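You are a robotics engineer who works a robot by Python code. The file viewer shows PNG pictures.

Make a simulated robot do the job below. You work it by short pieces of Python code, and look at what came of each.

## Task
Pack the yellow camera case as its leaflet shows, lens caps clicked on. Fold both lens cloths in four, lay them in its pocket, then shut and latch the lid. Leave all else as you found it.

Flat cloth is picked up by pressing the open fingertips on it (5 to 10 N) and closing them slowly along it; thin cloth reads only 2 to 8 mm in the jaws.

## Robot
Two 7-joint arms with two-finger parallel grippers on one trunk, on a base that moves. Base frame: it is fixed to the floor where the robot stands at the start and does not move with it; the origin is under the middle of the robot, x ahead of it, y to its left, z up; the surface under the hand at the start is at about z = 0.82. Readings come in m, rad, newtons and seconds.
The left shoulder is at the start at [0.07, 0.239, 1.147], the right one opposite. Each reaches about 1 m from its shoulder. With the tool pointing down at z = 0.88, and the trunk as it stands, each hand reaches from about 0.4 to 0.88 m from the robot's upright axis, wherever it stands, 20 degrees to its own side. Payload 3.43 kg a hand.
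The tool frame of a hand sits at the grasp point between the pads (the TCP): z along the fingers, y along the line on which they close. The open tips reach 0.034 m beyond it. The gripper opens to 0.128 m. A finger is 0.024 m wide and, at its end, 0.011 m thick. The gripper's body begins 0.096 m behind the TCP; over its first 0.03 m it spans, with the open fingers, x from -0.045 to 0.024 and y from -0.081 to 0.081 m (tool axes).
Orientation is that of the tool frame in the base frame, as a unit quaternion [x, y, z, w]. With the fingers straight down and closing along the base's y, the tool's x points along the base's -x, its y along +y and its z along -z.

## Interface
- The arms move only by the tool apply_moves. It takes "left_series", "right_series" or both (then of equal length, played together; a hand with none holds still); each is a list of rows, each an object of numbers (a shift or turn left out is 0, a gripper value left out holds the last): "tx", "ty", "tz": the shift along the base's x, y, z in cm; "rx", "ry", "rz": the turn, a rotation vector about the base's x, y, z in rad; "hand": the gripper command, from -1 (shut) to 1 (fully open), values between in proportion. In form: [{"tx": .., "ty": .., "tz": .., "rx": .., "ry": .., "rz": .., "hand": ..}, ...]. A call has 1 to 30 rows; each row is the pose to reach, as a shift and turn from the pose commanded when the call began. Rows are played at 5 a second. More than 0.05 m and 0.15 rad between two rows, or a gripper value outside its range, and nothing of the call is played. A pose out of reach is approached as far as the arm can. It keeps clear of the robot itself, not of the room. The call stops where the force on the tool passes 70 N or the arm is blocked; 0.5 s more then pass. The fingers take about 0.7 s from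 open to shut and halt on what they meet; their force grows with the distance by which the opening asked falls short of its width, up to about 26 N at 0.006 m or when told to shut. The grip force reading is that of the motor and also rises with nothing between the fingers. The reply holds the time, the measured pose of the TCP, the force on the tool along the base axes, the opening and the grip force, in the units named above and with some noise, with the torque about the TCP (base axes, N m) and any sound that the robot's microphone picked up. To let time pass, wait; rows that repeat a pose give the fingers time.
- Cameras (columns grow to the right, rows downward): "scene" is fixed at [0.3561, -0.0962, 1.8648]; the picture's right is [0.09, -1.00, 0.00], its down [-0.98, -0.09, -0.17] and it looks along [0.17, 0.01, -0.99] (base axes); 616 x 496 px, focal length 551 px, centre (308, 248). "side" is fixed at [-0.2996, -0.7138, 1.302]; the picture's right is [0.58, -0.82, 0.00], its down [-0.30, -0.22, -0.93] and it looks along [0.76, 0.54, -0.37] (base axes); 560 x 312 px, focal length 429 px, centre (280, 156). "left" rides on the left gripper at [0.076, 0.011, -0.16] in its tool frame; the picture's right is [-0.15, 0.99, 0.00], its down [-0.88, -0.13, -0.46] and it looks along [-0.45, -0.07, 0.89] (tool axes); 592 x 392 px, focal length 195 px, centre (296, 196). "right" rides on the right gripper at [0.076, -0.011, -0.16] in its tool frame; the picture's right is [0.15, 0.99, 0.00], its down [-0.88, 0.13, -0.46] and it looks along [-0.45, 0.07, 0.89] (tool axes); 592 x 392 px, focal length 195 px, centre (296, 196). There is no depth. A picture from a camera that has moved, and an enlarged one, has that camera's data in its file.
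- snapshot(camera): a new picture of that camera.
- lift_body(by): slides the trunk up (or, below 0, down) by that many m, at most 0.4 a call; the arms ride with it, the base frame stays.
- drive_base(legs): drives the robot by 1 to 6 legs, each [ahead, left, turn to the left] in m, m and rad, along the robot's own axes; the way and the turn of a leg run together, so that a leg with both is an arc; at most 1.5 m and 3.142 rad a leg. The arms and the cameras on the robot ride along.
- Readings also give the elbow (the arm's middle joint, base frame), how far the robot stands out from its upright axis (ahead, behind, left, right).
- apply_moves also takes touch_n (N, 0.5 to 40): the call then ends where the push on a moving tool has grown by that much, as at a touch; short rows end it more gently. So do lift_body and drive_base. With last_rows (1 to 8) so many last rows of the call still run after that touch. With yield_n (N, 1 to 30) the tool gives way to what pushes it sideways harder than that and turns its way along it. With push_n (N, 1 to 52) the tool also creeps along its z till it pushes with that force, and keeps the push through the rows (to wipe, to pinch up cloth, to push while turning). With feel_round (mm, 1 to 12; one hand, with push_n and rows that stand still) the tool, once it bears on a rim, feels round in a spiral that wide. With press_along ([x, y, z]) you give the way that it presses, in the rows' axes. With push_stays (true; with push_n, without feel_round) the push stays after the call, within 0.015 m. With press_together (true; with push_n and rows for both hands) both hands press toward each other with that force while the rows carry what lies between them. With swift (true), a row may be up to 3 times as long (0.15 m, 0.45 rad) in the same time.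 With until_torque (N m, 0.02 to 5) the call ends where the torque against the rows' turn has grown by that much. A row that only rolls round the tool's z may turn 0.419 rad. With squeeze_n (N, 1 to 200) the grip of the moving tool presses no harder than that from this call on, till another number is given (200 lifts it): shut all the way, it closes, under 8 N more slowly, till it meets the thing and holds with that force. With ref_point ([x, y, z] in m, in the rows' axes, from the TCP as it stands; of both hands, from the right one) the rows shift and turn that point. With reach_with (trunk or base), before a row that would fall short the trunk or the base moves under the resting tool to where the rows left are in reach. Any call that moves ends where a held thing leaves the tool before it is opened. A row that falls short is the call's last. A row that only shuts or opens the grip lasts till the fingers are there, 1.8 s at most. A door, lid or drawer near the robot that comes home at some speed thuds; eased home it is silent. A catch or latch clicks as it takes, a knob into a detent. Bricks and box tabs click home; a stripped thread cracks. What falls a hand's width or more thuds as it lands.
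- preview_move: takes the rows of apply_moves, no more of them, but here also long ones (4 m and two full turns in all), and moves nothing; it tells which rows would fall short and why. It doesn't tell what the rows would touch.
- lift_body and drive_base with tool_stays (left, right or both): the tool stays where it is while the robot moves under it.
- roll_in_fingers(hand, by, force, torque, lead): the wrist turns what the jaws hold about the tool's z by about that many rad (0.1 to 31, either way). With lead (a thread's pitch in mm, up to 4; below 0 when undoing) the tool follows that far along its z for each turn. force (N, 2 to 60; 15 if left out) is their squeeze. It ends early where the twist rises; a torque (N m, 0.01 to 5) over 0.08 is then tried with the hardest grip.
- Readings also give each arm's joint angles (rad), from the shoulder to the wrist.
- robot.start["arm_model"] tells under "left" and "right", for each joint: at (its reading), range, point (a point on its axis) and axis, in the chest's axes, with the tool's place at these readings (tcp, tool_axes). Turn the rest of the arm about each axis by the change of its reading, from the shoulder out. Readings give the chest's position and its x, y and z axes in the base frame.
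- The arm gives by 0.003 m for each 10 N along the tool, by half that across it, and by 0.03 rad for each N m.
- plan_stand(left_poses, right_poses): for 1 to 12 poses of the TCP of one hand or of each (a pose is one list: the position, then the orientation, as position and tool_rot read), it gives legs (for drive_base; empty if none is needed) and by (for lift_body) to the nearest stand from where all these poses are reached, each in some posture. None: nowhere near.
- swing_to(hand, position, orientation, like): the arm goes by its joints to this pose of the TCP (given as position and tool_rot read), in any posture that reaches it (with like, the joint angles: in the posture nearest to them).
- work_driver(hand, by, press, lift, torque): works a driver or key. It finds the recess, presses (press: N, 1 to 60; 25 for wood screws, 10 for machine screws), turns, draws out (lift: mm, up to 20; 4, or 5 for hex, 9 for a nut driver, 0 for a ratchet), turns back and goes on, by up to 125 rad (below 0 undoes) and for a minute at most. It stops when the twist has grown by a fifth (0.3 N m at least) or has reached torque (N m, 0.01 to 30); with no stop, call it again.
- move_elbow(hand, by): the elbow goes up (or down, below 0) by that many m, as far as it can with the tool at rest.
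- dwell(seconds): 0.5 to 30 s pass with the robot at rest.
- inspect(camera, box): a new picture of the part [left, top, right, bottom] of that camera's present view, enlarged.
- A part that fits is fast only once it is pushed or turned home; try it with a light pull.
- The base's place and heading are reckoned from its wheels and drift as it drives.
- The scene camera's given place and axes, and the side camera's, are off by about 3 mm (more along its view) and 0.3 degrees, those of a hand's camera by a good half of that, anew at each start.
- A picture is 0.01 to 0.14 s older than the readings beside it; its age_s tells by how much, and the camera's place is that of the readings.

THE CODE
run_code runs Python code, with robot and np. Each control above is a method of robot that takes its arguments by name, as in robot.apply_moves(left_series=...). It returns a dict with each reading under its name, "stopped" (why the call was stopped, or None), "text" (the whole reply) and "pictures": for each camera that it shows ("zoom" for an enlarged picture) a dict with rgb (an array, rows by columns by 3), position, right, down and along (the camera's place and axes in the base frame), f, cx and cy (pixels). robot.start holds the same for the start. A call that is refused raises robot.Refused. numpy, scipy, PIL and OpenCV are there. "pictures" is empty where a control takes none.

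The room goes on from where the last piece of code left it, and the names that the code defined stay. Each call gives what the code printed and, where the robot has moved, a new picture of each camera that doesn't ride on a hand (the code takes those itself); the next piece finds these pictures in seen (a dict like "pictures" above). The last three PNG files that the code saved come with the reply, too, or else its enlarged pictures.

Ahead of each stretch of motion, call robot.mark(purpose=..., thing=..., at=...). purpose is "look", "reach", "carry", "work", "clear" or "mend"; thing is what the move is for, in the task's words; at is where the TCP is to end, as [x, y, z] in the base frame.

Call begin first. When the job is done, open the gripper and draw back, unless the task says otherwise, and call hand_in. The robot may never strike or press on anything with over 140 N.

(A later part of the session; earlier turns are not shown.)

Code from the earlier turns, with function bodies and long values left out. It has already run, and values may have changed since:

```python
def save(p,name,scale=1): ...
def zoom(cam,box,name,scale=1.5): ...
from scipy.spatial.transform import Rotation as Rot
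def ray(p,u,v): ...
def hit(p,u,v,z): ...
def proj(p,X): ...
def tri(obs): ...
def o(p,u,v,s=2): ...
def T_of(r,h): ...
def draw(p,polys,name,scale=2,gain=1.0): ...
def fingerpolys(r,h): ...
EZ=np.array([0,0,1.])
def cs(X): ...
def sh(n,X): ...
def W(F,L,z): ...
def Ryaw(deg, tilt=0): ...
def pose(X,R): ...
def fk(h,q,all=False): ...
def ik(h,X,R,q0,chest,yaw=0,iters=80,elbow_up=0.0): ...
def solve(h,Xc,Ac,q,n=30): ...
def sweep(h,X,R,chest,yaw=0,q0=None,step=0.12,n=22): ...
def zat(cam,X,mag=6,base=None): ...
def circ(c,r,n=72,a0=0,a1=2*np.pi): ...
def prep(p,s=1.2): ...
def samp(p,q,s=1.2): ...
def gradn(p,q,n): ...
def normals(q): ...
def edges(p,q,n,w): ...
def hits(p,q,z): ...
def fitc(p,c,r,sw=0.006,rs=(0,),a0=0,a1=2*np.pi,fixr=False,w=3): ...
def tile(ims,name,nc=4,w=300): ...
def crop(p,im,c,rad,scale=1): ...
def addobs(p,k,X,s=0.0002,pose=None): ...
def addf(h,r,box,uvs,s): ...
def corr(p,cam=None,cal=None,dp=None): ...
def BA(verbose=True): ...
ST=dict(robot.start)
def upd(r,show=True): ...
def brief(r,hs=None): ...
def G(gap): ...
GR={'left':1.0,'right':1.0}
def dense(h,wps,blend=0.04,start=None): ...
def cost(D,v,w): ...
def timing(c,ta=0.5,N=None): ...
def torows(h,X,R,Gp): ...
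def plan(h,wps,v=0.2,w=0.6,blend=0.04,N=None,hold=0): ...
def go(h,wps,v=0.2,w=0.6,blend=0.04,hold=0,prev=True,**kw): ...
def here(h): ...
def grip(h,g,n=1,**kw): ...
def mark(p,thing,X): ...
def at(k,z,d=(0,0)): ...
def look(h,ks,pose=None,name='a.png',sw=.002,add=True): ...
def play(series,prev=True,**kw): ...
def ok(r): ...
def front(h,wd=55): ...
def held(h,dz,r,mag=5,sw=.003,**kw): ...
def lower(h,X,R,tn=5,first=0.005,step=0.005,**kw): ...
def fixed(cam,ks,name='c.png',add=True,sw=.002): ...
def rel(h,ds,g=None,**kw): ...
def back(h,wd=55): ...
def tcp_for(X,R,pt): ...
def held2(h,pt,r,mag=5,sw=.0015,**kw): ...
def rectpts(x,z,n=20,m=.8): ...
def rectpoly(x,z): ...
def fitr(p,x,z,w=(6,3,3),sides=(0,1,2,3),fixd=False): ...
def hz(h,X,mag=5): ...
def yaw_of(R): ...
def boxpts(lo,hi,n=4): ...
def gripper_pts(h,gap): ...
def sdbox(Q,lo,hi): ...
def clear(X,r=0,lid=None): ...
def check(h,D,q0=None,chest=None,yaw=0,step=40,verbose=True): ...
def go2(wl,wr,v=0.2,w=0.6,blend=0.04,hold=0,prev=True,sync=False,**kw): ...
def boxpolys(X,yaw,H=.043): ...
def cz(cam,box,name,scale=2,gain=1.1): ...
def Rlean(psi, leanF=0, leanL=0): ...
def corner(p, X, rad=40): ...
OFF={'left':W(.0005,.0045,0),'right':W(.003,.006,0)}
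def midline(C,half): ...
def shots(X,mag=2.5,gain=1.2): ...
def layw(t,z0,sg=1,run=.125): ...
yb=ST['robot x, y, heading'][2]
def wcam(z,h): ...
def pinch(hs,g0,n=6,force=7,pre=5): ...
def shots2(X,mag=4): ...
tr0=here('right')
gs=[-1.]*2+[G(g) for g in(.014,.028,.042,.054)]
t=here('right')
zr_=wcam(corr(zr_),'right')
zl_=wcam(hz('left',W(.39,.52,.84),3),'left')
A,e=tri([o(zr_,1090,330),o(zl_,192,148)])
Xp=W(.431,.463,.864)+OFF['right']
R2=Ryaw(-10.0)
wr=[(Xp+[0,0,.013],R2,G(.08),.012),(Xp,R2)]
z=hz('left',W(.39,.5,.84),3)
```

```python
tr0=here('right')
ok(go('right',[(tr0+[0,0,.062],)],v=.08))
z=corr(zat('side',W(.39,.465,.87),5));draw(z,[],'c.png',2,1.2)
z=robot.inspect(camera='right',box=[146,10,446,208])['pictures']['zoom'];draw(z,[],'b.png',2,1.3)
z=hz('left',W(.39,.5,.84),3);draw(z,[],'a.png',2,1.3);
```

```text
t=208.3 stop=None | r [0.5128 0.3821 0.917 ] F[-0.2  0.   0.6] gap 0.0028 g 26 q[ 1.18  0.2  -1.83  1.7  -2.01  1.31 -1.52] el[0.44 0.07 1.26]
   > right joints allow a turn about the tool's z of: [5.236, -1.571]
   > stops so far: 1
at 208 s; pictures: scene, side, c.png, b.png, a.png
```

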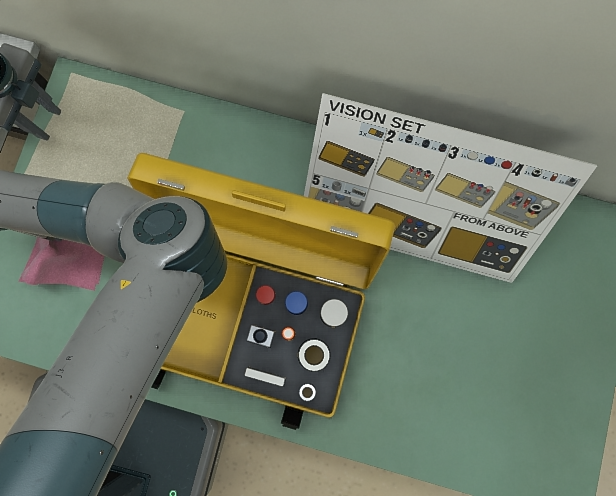

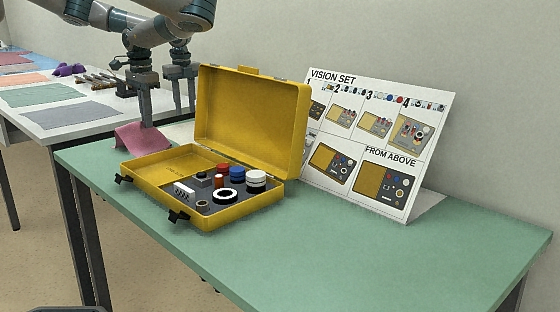

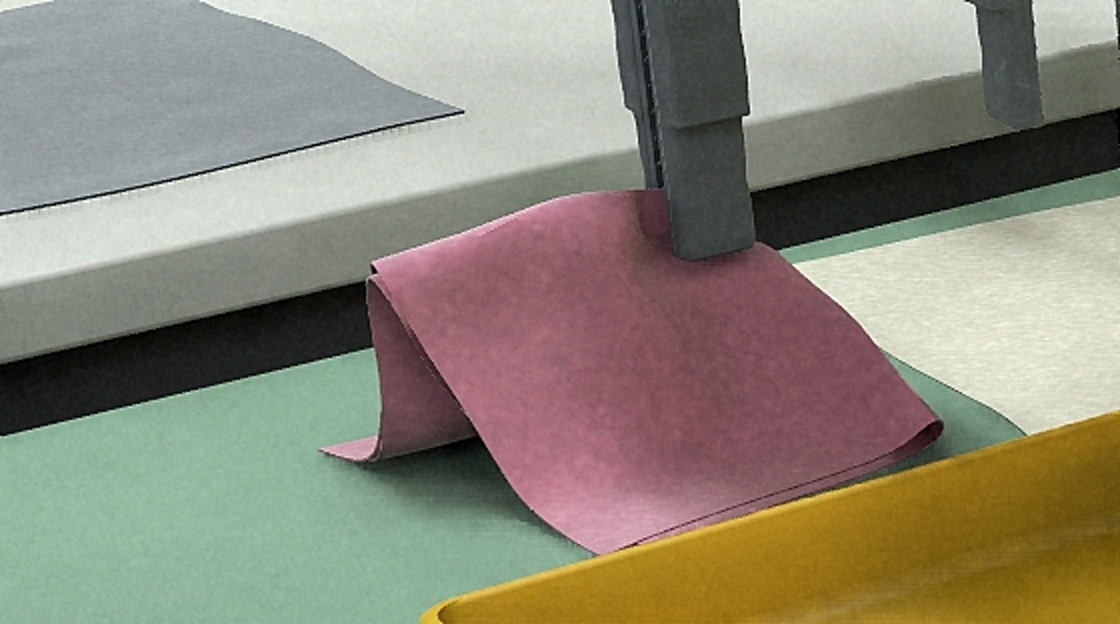

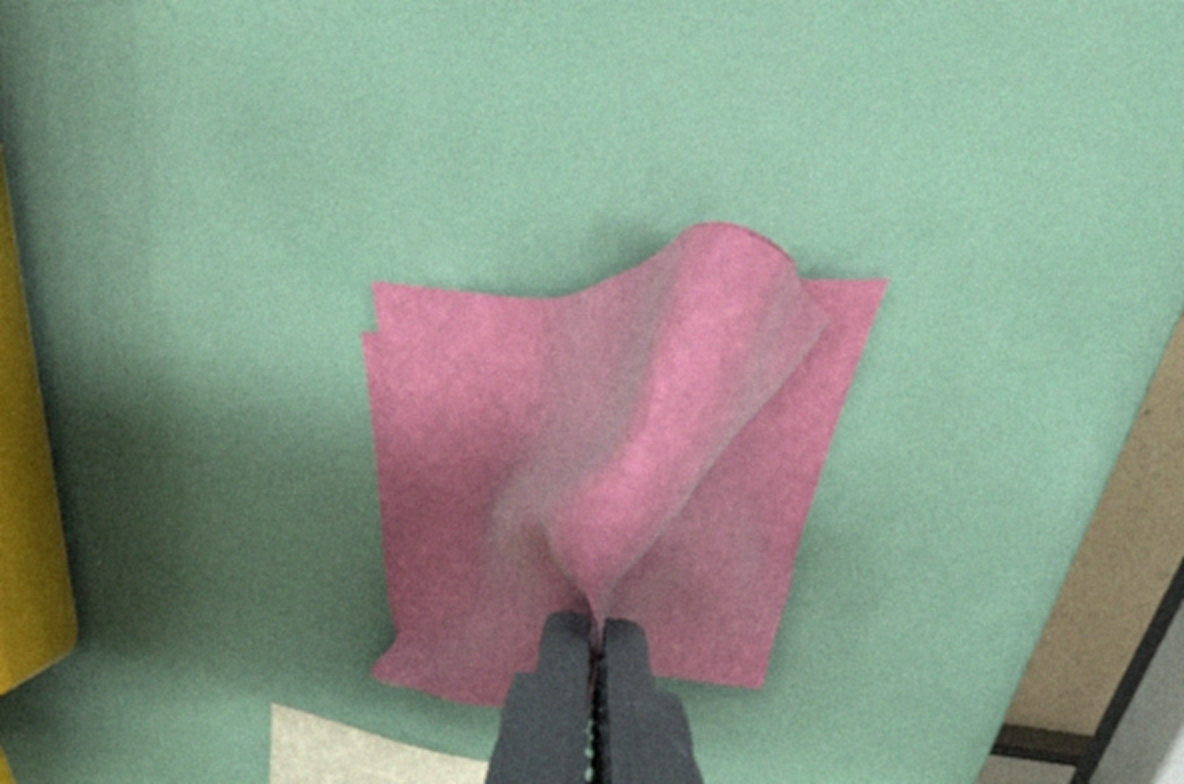

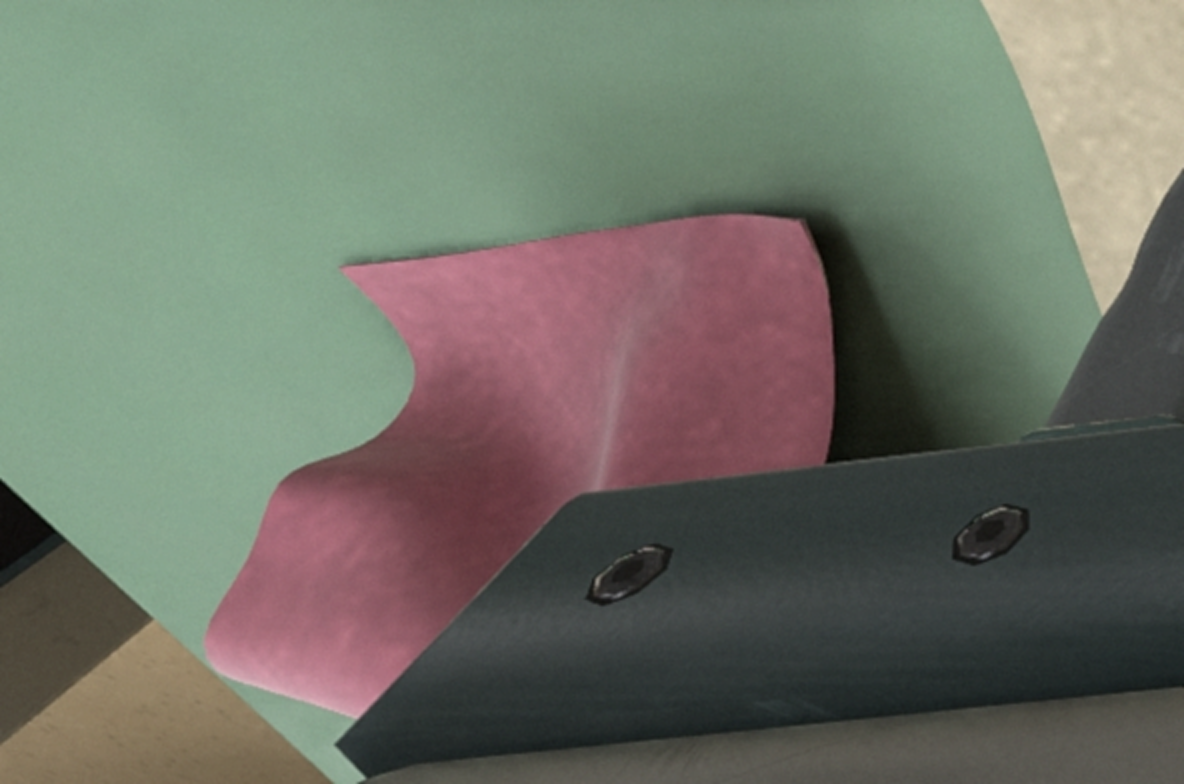

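```python
mark('carry','pink lens cloth',W(.42,.2,.87))
t=here('right')
ok(go('right',[(t+W(-.01,-.02,.10),)],v=.1))
X=here('right')+W(-.05,0,-.08)
z=corr(zat('side',X,4.5));draw(z,[],'c.png',2,1.2)
z=robot.inspect(camera='right',box=[146,10,446,208])['pictures']['zoom'];draw(z,[],'b.png',2,1.3)
z=corr(zat('scene',X,3));draw(z,[],'a.png',1.5,1.3);
```

```text
t=210.5 stop=None | r [0.4993 0.3642 1.0172] F[ 0.2  0.7 -0.1] gap 0.0028 g 26 q[ 1.31  0.27 -1.75  1.92 -1.89  1.43 -1.43] el[0.45 0.04 1.31]
   > right joints allow a turn about the tool's z of: [4.712, -1.571]
   > stops so far: 1
at 211 s; pictures: scene, side, c.png, b.png, a.png
```

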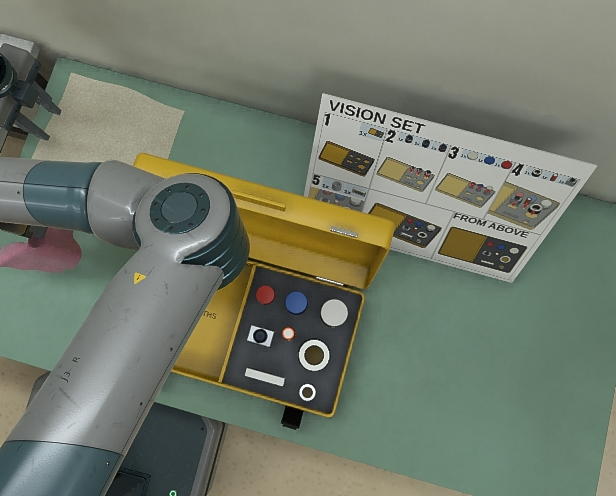

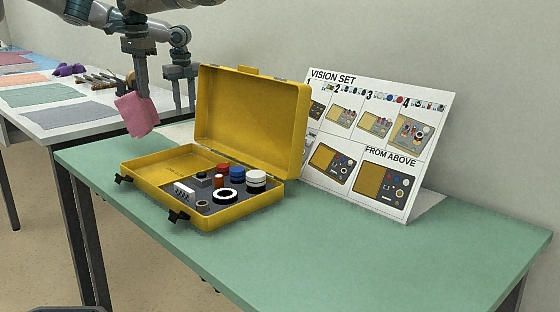

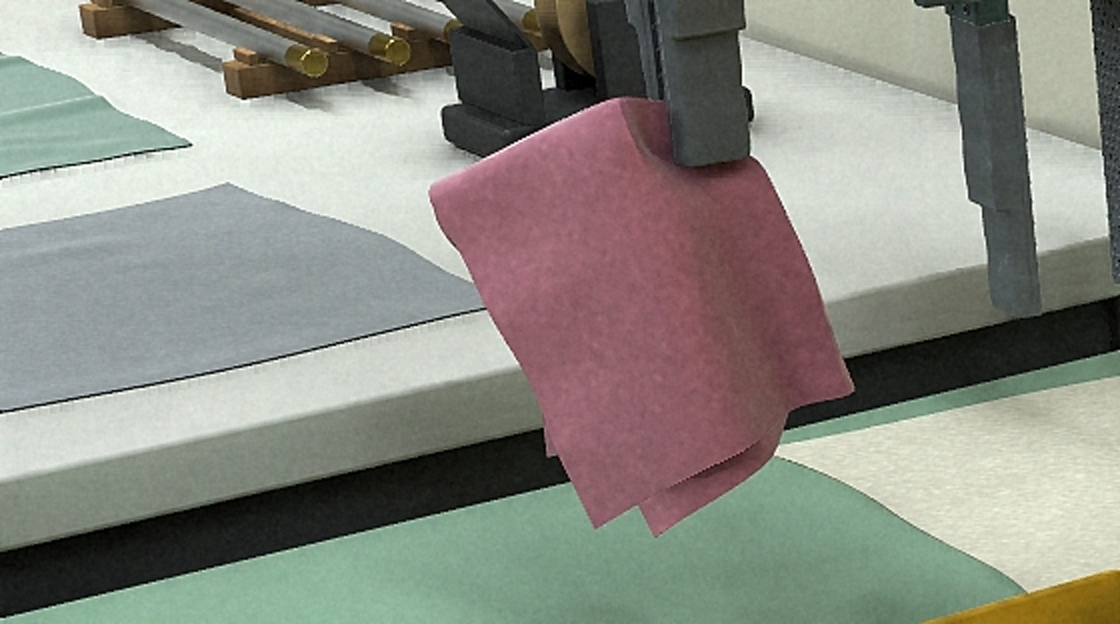

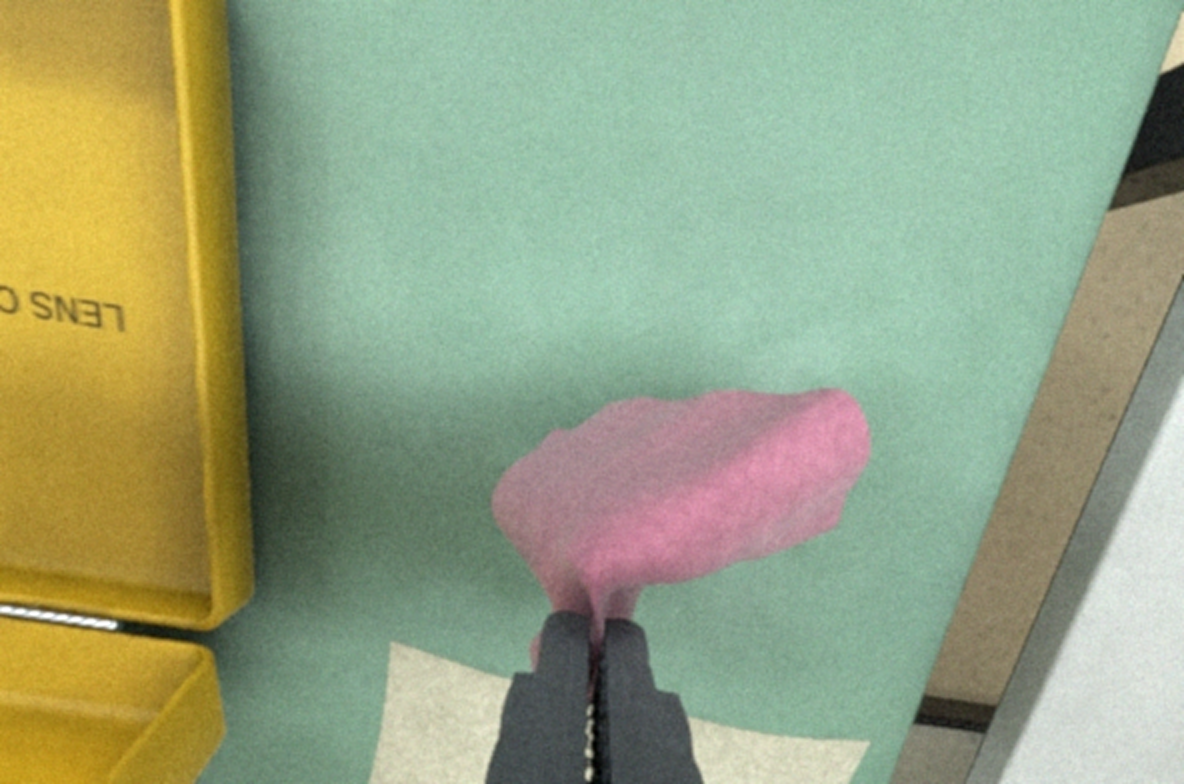

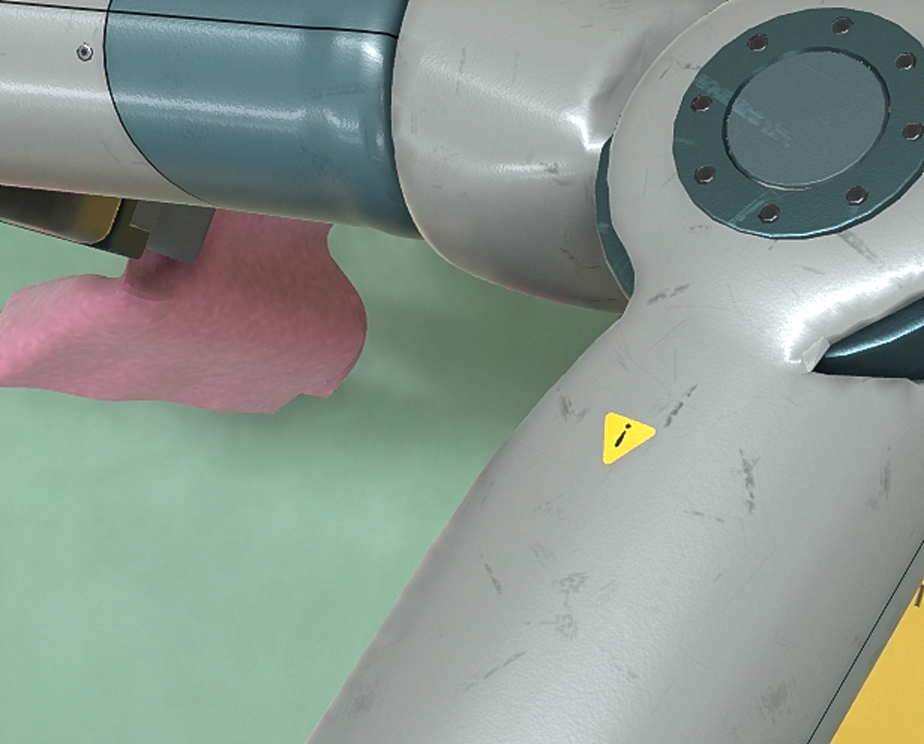

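```python
def dirc(a): a=np.radians(a);return W(np.cos(a),np.sin(a),0)
def Rlay(alpha,tau,lean=0):
    ey=dirc(alpha-90);return Rot.from_rotvec(np.cross(EZ,ey)*np.radians(lean))*Ryaw(alpha-180-10.5,tau)
def tip2tcp(h,Xw,R): return np.array(Xw)+OFF[h]-R.apply([0,0,.034])
al,tau=145,35
Ra=Rlay(al,tau);ey=dirc(al-90);ex=dirc(al)
print(cs(Ra.apply([1,0,0])),cs(Ra.apply([0,1,0])),cs(Rlay(al,tau,20).apply([0,0,-1])))
CEN=W(.368,.188,0);CL=CEN+W(.062,.062,0)
S0_=CL-ey*.178
wr=[(tip2tcp('right',W(.39,.36,1.04),Rlay(160,18)),Rlay(160,18),None,.06),(tip2tcp('right',S0_+EZ*1.03,Ra),Ra,None,.02),(tip2tcp('right',S0_+EZ*1.00,Ra),Ra)]
Re=Rlay(al,tau,20)
wend=[(tip2tcp('right',CL-ey*.022+EZ*.845,Re),Re)]
check('right',dense('right',wr+wend),yaw=yb);go('right',wr+wend,prev='only')
ok(go('right',wr,v=.15))
X=here('right')+W(0,0,-.10)
zA=corr(zat('side',X,3.5));draw(zA,[],'c.png',2,1.2)
zB=robot.inspect(camera='right',box=[116,0,476,238])['pictures']['zoom'];zB['cam']='right';zB=wcam(corr(zB),'right');draw(zB,[],'b.png',2,1.3)
zC=corr(zat('scene',X,3));draw(zC,[],'a.png',1.5,1.3);
```

```text
[-0.671   0.4698 -0.5736] [ 0.5736  0.8192 -0.    ] [-0.3091  0.5585  0.7698]
right {'hand-lid': (0.049, 4.0), 'hand-case': (-0.026, 4.0)} q end [ 1.07  0.31 -2.09  1.83 -2.42  1.81 -0.78] elbow [0.4  0.02 1.22] margin [ 1.62  0.68  0.35 -0.18  0.06  0.05  1.56]
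20 rows: right hand would fall short: row 8, 9, 10, 11, 12, 13, 14 (row 8: joint 4 at its end (1 is at the shoulder); short by 0.009 m and 0.017 rad; another posture of the arm reaches the last pose; with reach_with the robot looks for a place from which the rows are in reach)
PREVIEW: right hand would fall short: row 9, 10, 11, 12, 13, 14, 15, 16 (row 9: joint 4 at its end (1 is at the shoulder); short by 0.019 m and 0.035 rad; the last pose is in reach with the trunk moved by -0.5 m; with reach_with the robot looks for a place from which the rows are in reach)
Traceback (most recent call last):
  File "code71", line 15, in <module>
    ok(go('right',wr,v=.15))
       ~~^^^^^^^^^^^^^^^^^^
  File "code21", line 46, in go
    def go(h,wps,v=0.2,w=0.6,blend=0.04,hold=0,prev=True,**kw): return play({h:plan(h,wps,v,w,blend,hold=hold)},prev,**kw)
                                                                       ~~~~^^^^^^^^^^^^^^^^^^^^^^^^^^^^^^^^^^^^^^^^^^^^^^^
  File "code23", line 7, in play
    if 'every row is in reach' not in t: print('PREVIEW:',t);raise RuntimeError('preview')
                                                             ^^^^^^^^^^^^^^^^^^^^^^^^^^^^^
RuntimeError: preview
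at 211 s; pictures: scene, side
```

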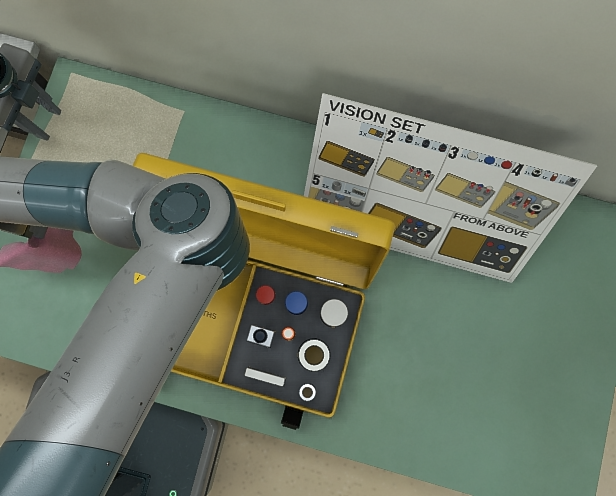

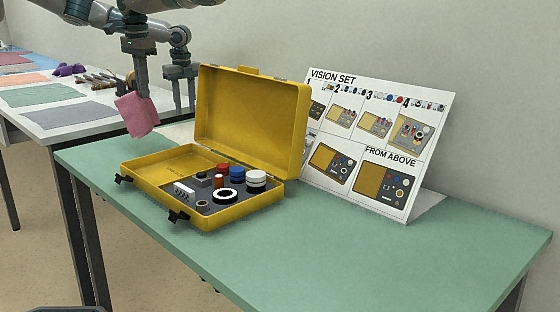

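```python
al,tau=125,35
Ra=Rlay(al,tau);ey=dirc(al-90);ex=dirc(al)
CEN=W(.368,.194,0);CL=CEN-W(.062,.062,0)
S0_=CL+ey*.170
wr=[(tip2tcp('right',W(.42,.36,1.035),Rlay(150,20)),Rlay(150,20),None,.06),(tip2tcp('right',S0_+EZ*1.03,Ra),Ra,None,.02),(tip2tcp('right',S0_+EZ*1.005,Ra),Ra)]
for ln in(0,-10,-20):
    Re=Rlay(al,tau,ln)
    wend=[(tip2tcp('right',CL+ey*.024+EZ*.845,Re),Re)]
    check('right',dense('right',wr+wend),yaw=yb);go('right',wr+wend,prev='only')
ok(go('right',wr,v=.15))
X=here('right')+W(0,0,-.10)
zA=corr(zat('side',X,3.5));draw(zA,[],'c.png',2,1.2)
zB=robot.inspect(camera='right',box=[116,0,476,238])['pictures']['zoom'];zB['cam']='right';zB=wcam(corr(zB),'right');draw(zB,[],'b.png',2,1.3)
zC=corr(zat('scene',X,3));draw(zC,[],'a.png',1.5,1.3);
```

```text
right {'hand-lid': (0.048, 2.6), 'hand-case': (-0.023, 4.0)} q end [ 1.    0.57 -2.19  2.16 -2.67  1.81 -0.2 ] elbow [ 0.34 -0.07  1.21] margin [1.62 0.68 0.38 0.28 0.19 0.04 1.56]
19 rows: every row is in reach
right {'hand-lid': (0.048, 2.6), 'hand-case': (-0.025, 4.0)} q end [ 0.97  0.61 -2.24  2.21 -2.89  1.81 -0.09] elbow [ 0.32 -0.09  1.21] margin [ 1.62  0.68  0.32  0.26 -0.02  0.04  1.56]
19 rows: every row is in reach
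right {'hand-lid': (0.048, 2.6), 'hand-case': (-0.026, 4.0)} q end [ 0.93  0.64 -2.3   2.23 -3.11  1.81  0.02] elbow [ 0.3 -0.1  1.2] margin [ 1.62  0.68  0.26  0.22 -0.25  0.04  1.56]
19 rows: right hand would fall short: row 18, 19 (row 18: joint 3, 5 at its end (1 is at the shoulder); short by 0.013 m and 0.017 rad; another posture of the arm reaches the last pose; with reach_with the robot looks for a place from which the rows are in reach)
t=214.0 stop=None | r [0.475  0.1669 1.0334] F[ 0.  0. -1.] gap 0.0028 g 26 q[ 1.49  0.37 -2.13  2.19 -2.13  1.76 -0.21] el[ 0.45 -0.01  1.38]
   > right joints allow a turn about the tool's z of: [3.316, -2.967]
   > stops so far: 1
at 215 s; pictures: scene, side, c.png, b.png, a.png
```

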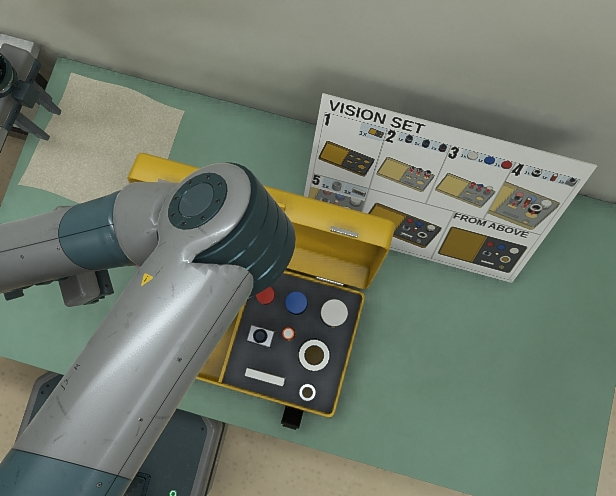

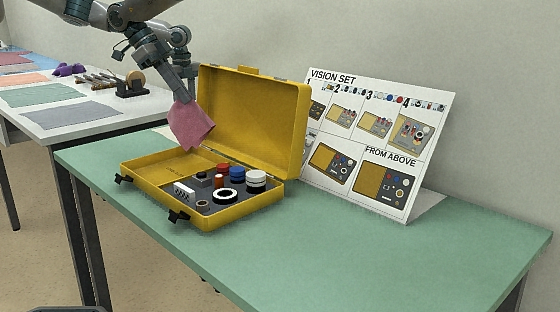

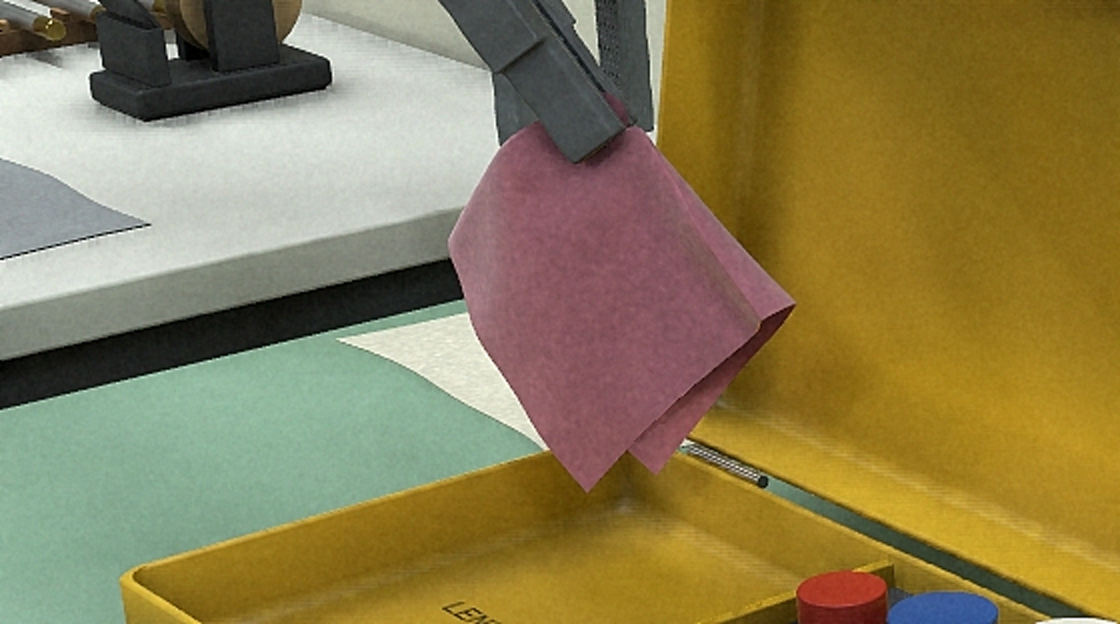

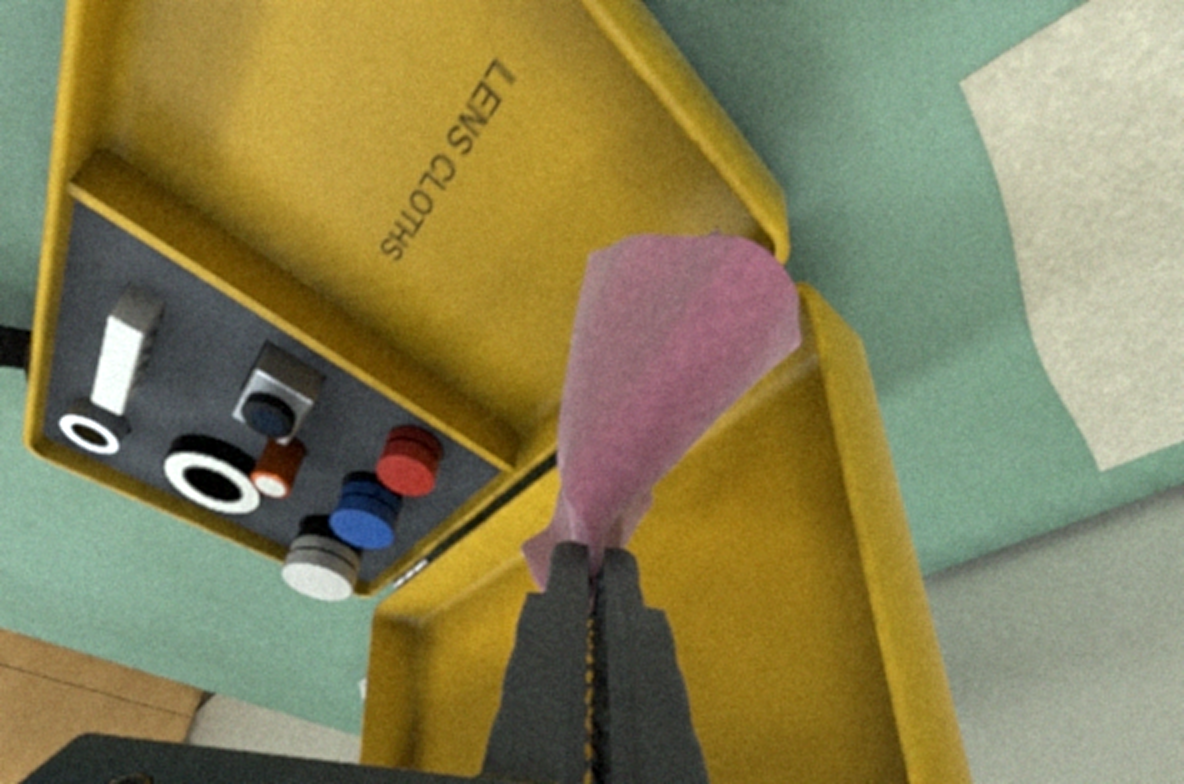

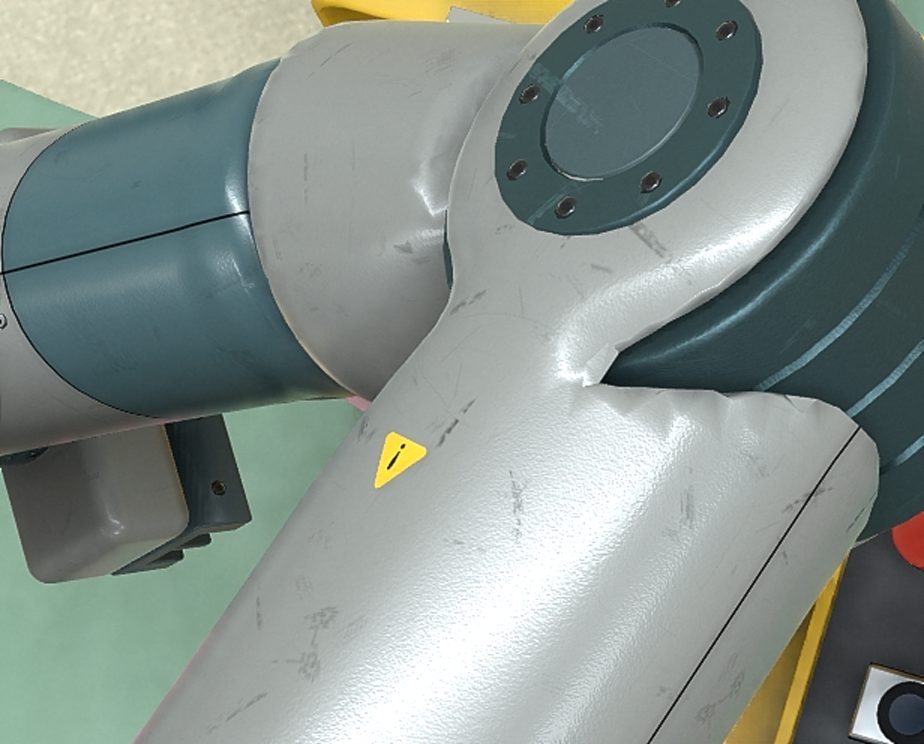

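```python
CL=W(.303,.123,0)
wr=[(tip2tcp('right',CL+ey*.152+EZ*.978,Ra),Ra,None,.012),(tip2tcp('right',CL+ey*.095+EZ*.922,Ra),Ra)]
ok(go('right',wr,v=.07))
def shots3(X,m=4):
    global zA,zB
    zA=corr(zat('side',X,m));draw(zA,[],'c.png',2,1.2)
    zB=robot.inspect(camera='right',box=[116,0,476,238])['pictures']['zoom'];zB['cam']='right';zB=wcam(corr(zB),'right');draw(zB,[],'b.png',2,1.3)
shots3(W(.37,.2,.87))
```

```text
t=218.2 stop=None | r [0.403  0.1281 0.9495] F[-0.2  0.1 -0.2] gap 0.0028 g 26 q[ 1.32  0.44 -2.28  2.23 -2.37  1.74 -0.09] el[ 0.42 -0.04  1.31]
   > right joints allow a turn about the tool's z of: [3.491, -3.142]
   > stops so far: 1
at 218 s; pictures: scene, side, c.png, b.png
```

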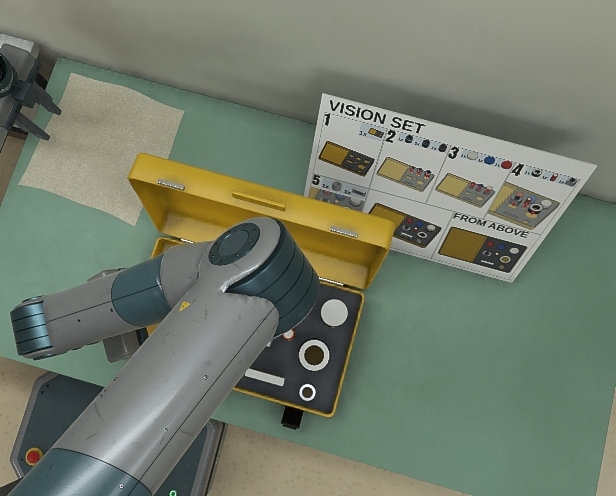

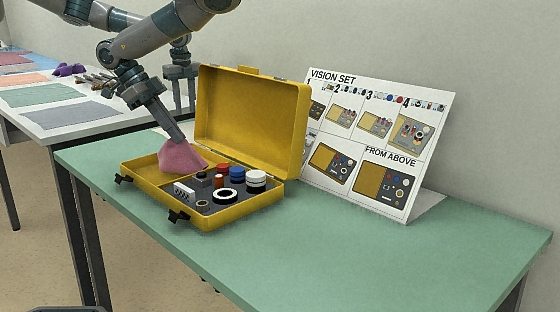

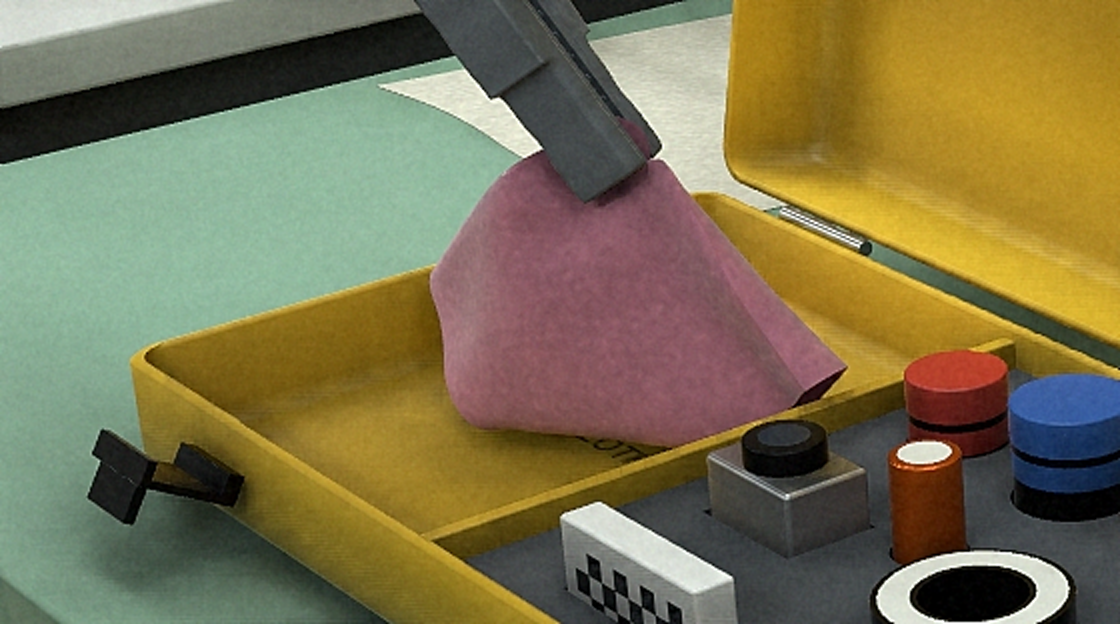

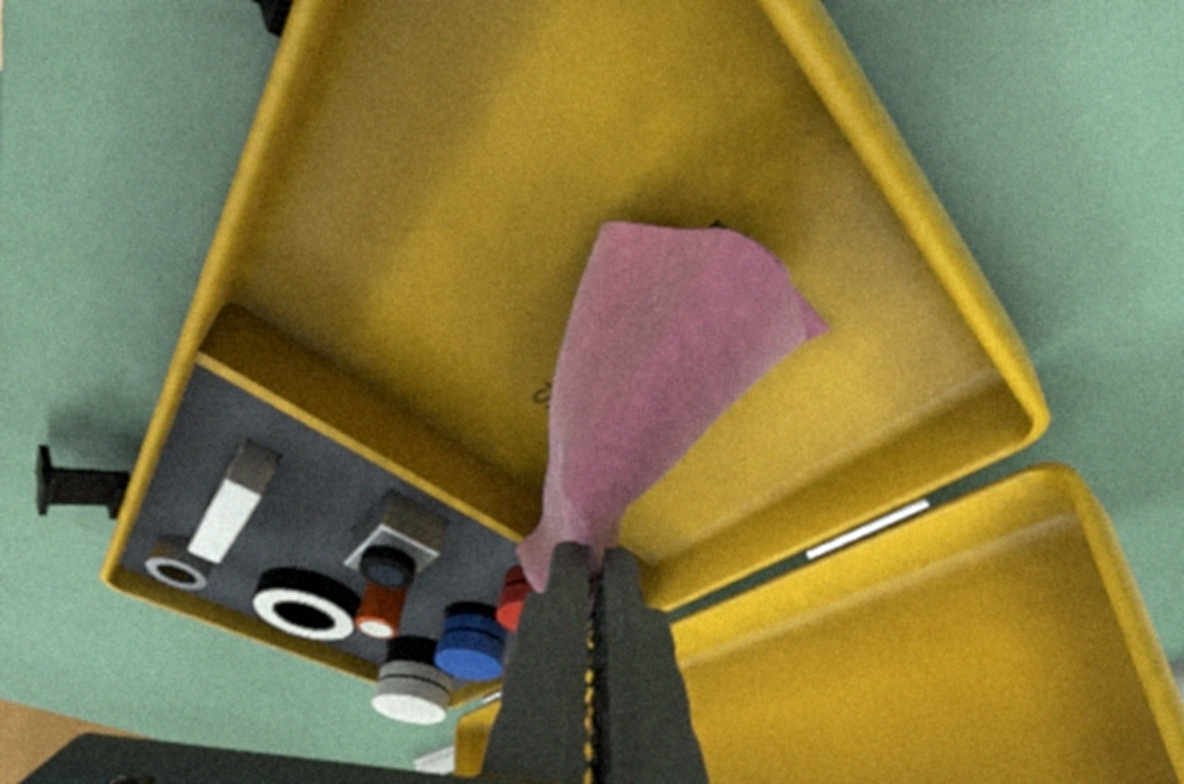

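```python
for uv in((517,545),(541,590)):
  for uv2 in((846,369),(800,400)):
    A,e=tri([o(zA,*uv2),o(zB,*uv)]);sh('crease end %s %s'%(uv,uv2),A);print(e)
sh('free corner',hit(zB,829/2,329/2,.83))
A,e=tri([o(zA,432,272),o(zB,770,250)]);sh('ridge end',A);print(e)
A,e=tri([o(zA,470,425),o(zB,606,223)]);sh('left bottom',A);print(e)
sh('tips',here('right')-OFF['right']+T_of(ST,'right')[1].apply([0,0,.034]))
```

```text
crease end (517, 545) (846, 369) [0.4131 0.0259 0.8641] case axes [0.4015 0.1007 0.8641]
[7.3, 7.3]
crease end (517, 545) (800, 400) [0.406  0.032  0.8614] case axes [0.3933 0.1055 0.8614]
[1.1, 1.1]
crease end (541, 590) (846, 369) [0.4223 0.0241 0.8714] case axes [0.4108 0.1007 0.8714]
[4.4, 4.4]
crease end (541, 590) (800, 400) [0.4147 0.0307 0.869 ] case axes [0.4021 0.1058 0.869 ]
[12.6, 12.6]
free corner [0.4564 0.1694 0.83  ] case axes [0.4179 0.2497 0.83  ]
ridge end [0.3981 0.1961 0.8722] case axes [0.3557 0.2654 0.8722]
[3.5, 3.5]
left bottom [0.3731 0.1571 0.8317] case axes [0.3382 0.2225 0.8317]
[0.4, 0.4]
tips [0.4069 0.105  0.9216] case axes [0.381  0.1774 0.9216]
at 218 s; pictures: none, as the robot has not moved
```

```python
z=robot.inspect(camera='left',box=[150,120,350,260])['pictures']['zoom'];draw(z,[],'a.png',2,1.3)
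zB2=robot.inspect(camera='right',box=[250,50,400,200])['pictures']['zoom'];zB2['cam']='right';zB2=wcam(corr(zB2),'right');draw(zB2,[],'b.png',2,1.5)
zA2=corr(zat('side',W(.39,.14,.87),9));draw(zA2,[],'c.png',2,1.4);
```

```text
at 218 s; pictures: a.png, b.png, c.png
```

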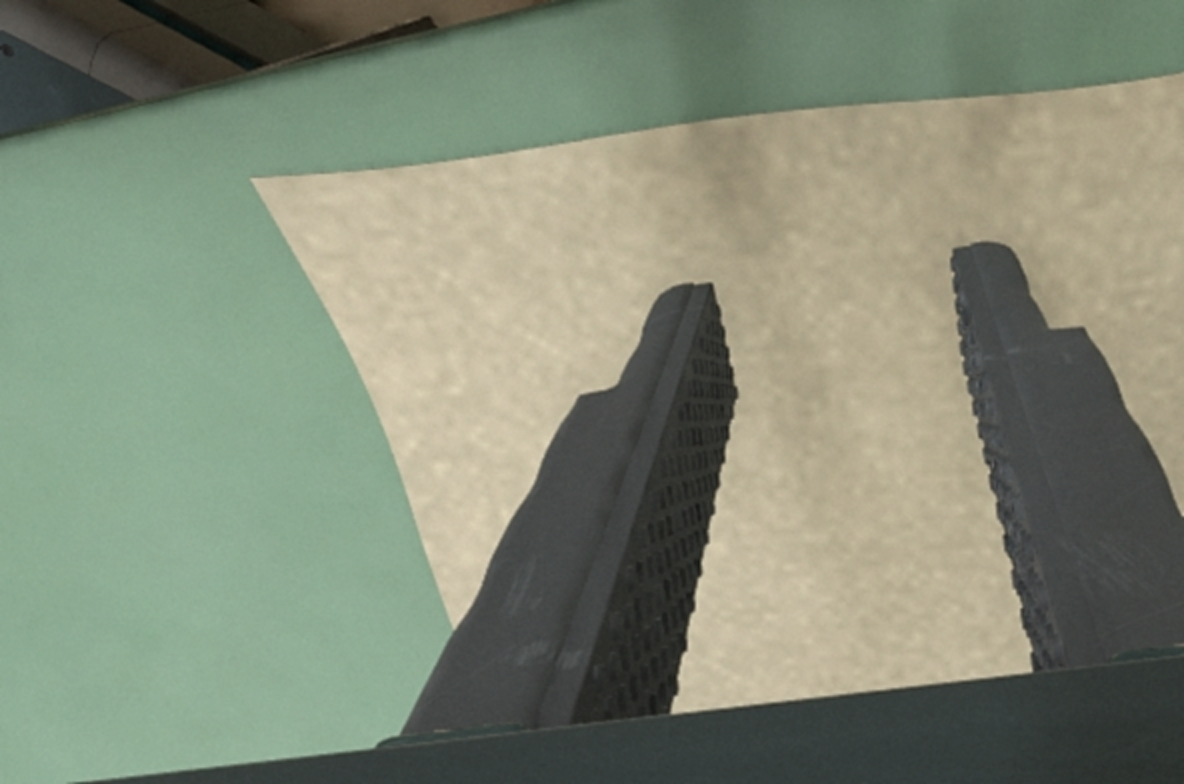

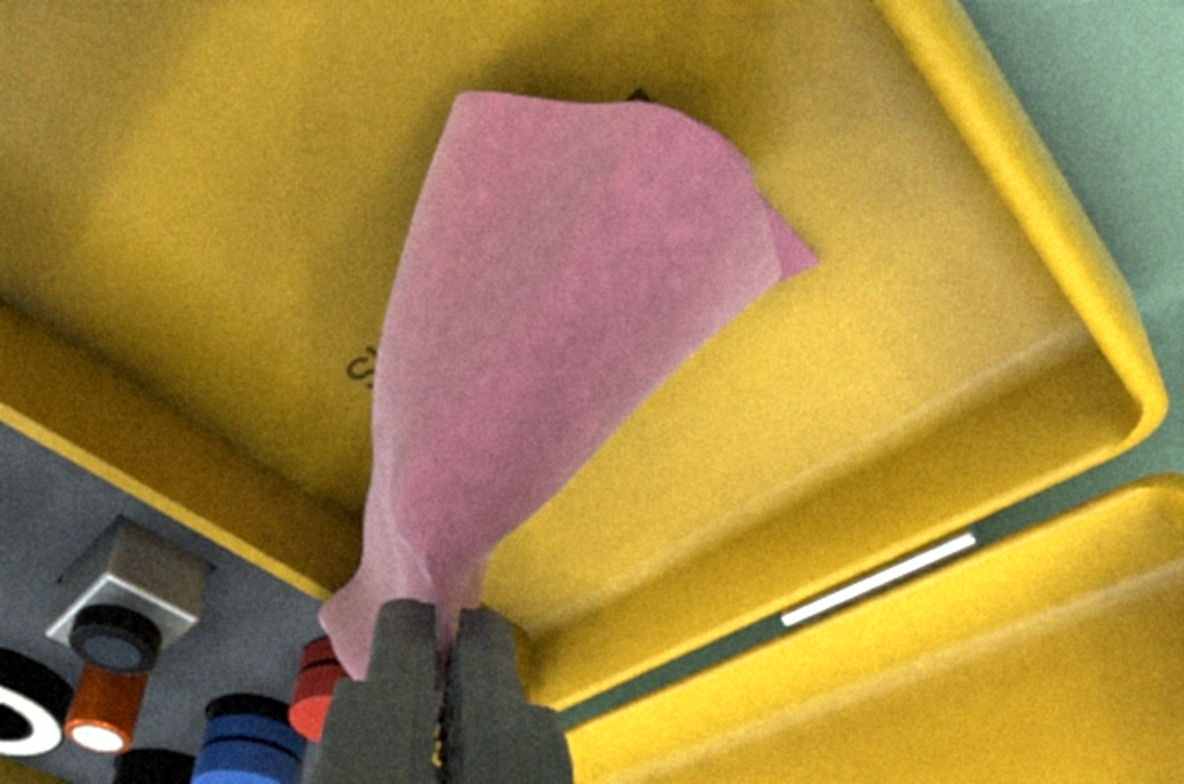

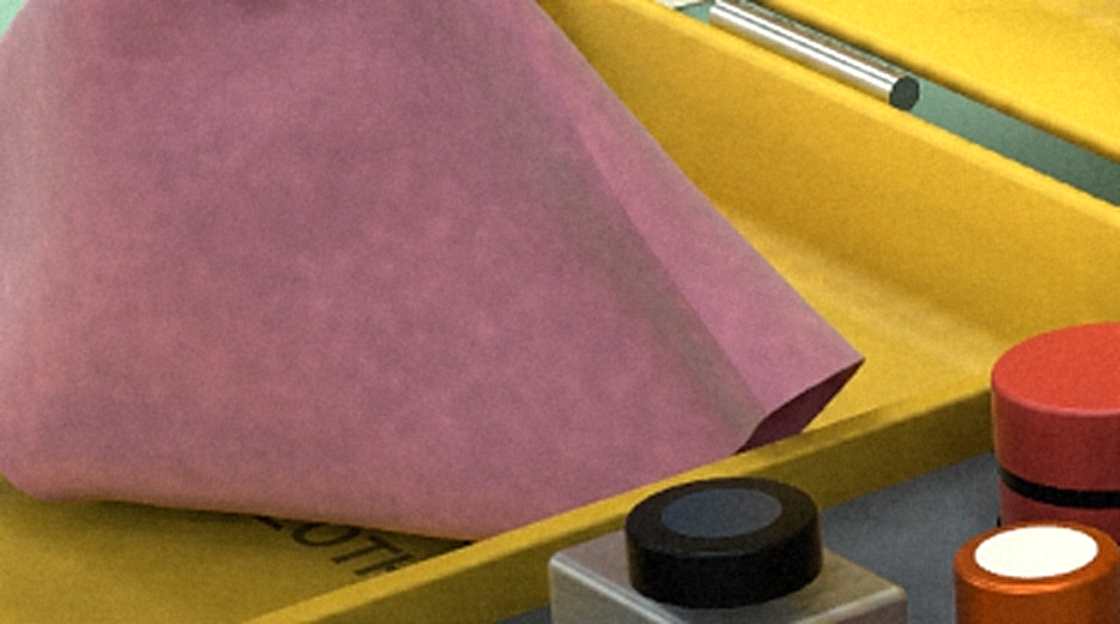

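```python
sh('leading corner',hit(zB2,640/2,90/2,.829));sh('trailing corner',hit(zB2,820/2,263/2,.83))
sh('bend a',hit(zA2,50/2,500/2,.829));sh('bend b',hit(zA2,470/2,540/2,.829))
t,R=T_of(ST,'right');sh('clamp',t-OFF['right']+R.apply([-.01,0,.012]))
for al_ in(150,):
    Rb=Rlay(al_,35);Rm=Rlay(143,35);Re=Rlay(128,33,-8)
    CL=W(.298,.136,0);e45=dirc(45)
    w_=[(tip2tcp('right',W(.452,.262,.995),Rb),Rb,None,.002),(tip2tcp('right',W(.43,.245,.965),Rb),Rb,None,.01),(tip2tcp('right',W(.355,.19,.90),Rm),Rm,None,.02),(tip2tcp('right',CL+e45*.02+EZ*.846,Re),Re)]
    check('right',dense('right',w_),yaw=yb);go('right',w_,prev='only')
```

```text
leading corner [0.402  0.1748 0.829 ] case axes [0.3634 0.2451 0.829 ]
trailing corner [0.4572 0.1695 0.83  ] case axes [0.4187 0.25   0.83  ]
bend a [0.3768 0.1549 0.829 ] case axes [0.3423 0.2209 0.829 ]
bend b [0.403  0.0925 0.829 ] case axes [0.3794 0.1644 0.829 ]
clamp [0.4051 0.109  0.9454] case axes [0.3785 0.181  0.9454]
right {'hand-lid': (0.038, 1.0), 'hand-case': (-0.023, 4.0)} q end [ 1.1   0.51 -2.44  2.24 -2.81  1.74  0.04] elbow [ 0.36 -0.06  1.23] margin [1.44 0.74 0.13 0.21 0.05 0.26 2.56]
13 rows: every row is in reach
at 218 s; pictures: scene, side
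```

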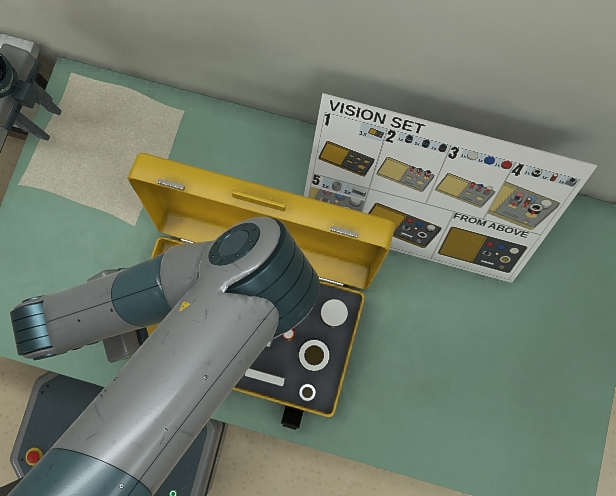

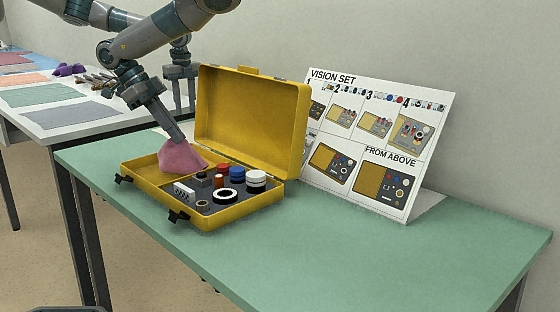

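```python
import inspect as _i
X=W(.38,.2,.88)
shots3(X,3)
zs=corr(zat('scene',X,2));draw(zs,[],'a.png',1.5,1.1)
print(ST['text'])
```

```text
time: 218.2
left_position: [0.7247, 0.4401, 0.8996]
left_tool_rot: [0.791, 0.612, 0.001, -0.002]
left_ft_force: [0.0, 0.3, 0.2]
left_torque: [-0.06, 0.01, 0.0]
left_finger_gap: 0.043
left_finger_force: 0.1
left_joint angles: [1.073, 0.307, -1.45, 1.119, 1.15, -1.335, -0.836]
left_elbow: [0.516, 0.694, 1.23]
right_position: [0.403, 0.1281, 0.9495]
right_tool_rot: [0.518, 0.801, -0.163, 0.252]
right_ft_force: [-0.2, 0.1, -0.2]
right_torque: [-0.04, 0.01, -0.01]
right_finger_gap: 0.0028
right_finger_force: 26.5
right_joint angles: [1.319, 0.44, -2.276, 2.232, -2.372, 1.745, -0.087]
right_elbow: [0.415, -0.036, 1.306]
right joints allow a turn about the tool's z of: [3.491, -3.142]
trunk travel left (down, up): [-0.907, 0.033]
robot x, y, heading: [0.029, 0.4286, -0.154]
stands out: [0.75, 0.3, 0.42, 0.48]
chest position: [0.0364, 0.426, 1.4257]
chest axes: [[0.9884, -0.1519, -0.0044], [0.1519, 0.9884, 0.0002], [0.0043, -0.0009, 1.0]]
stops so far: 1
at 218 s; pictures: c.png, b.png, a.png
```

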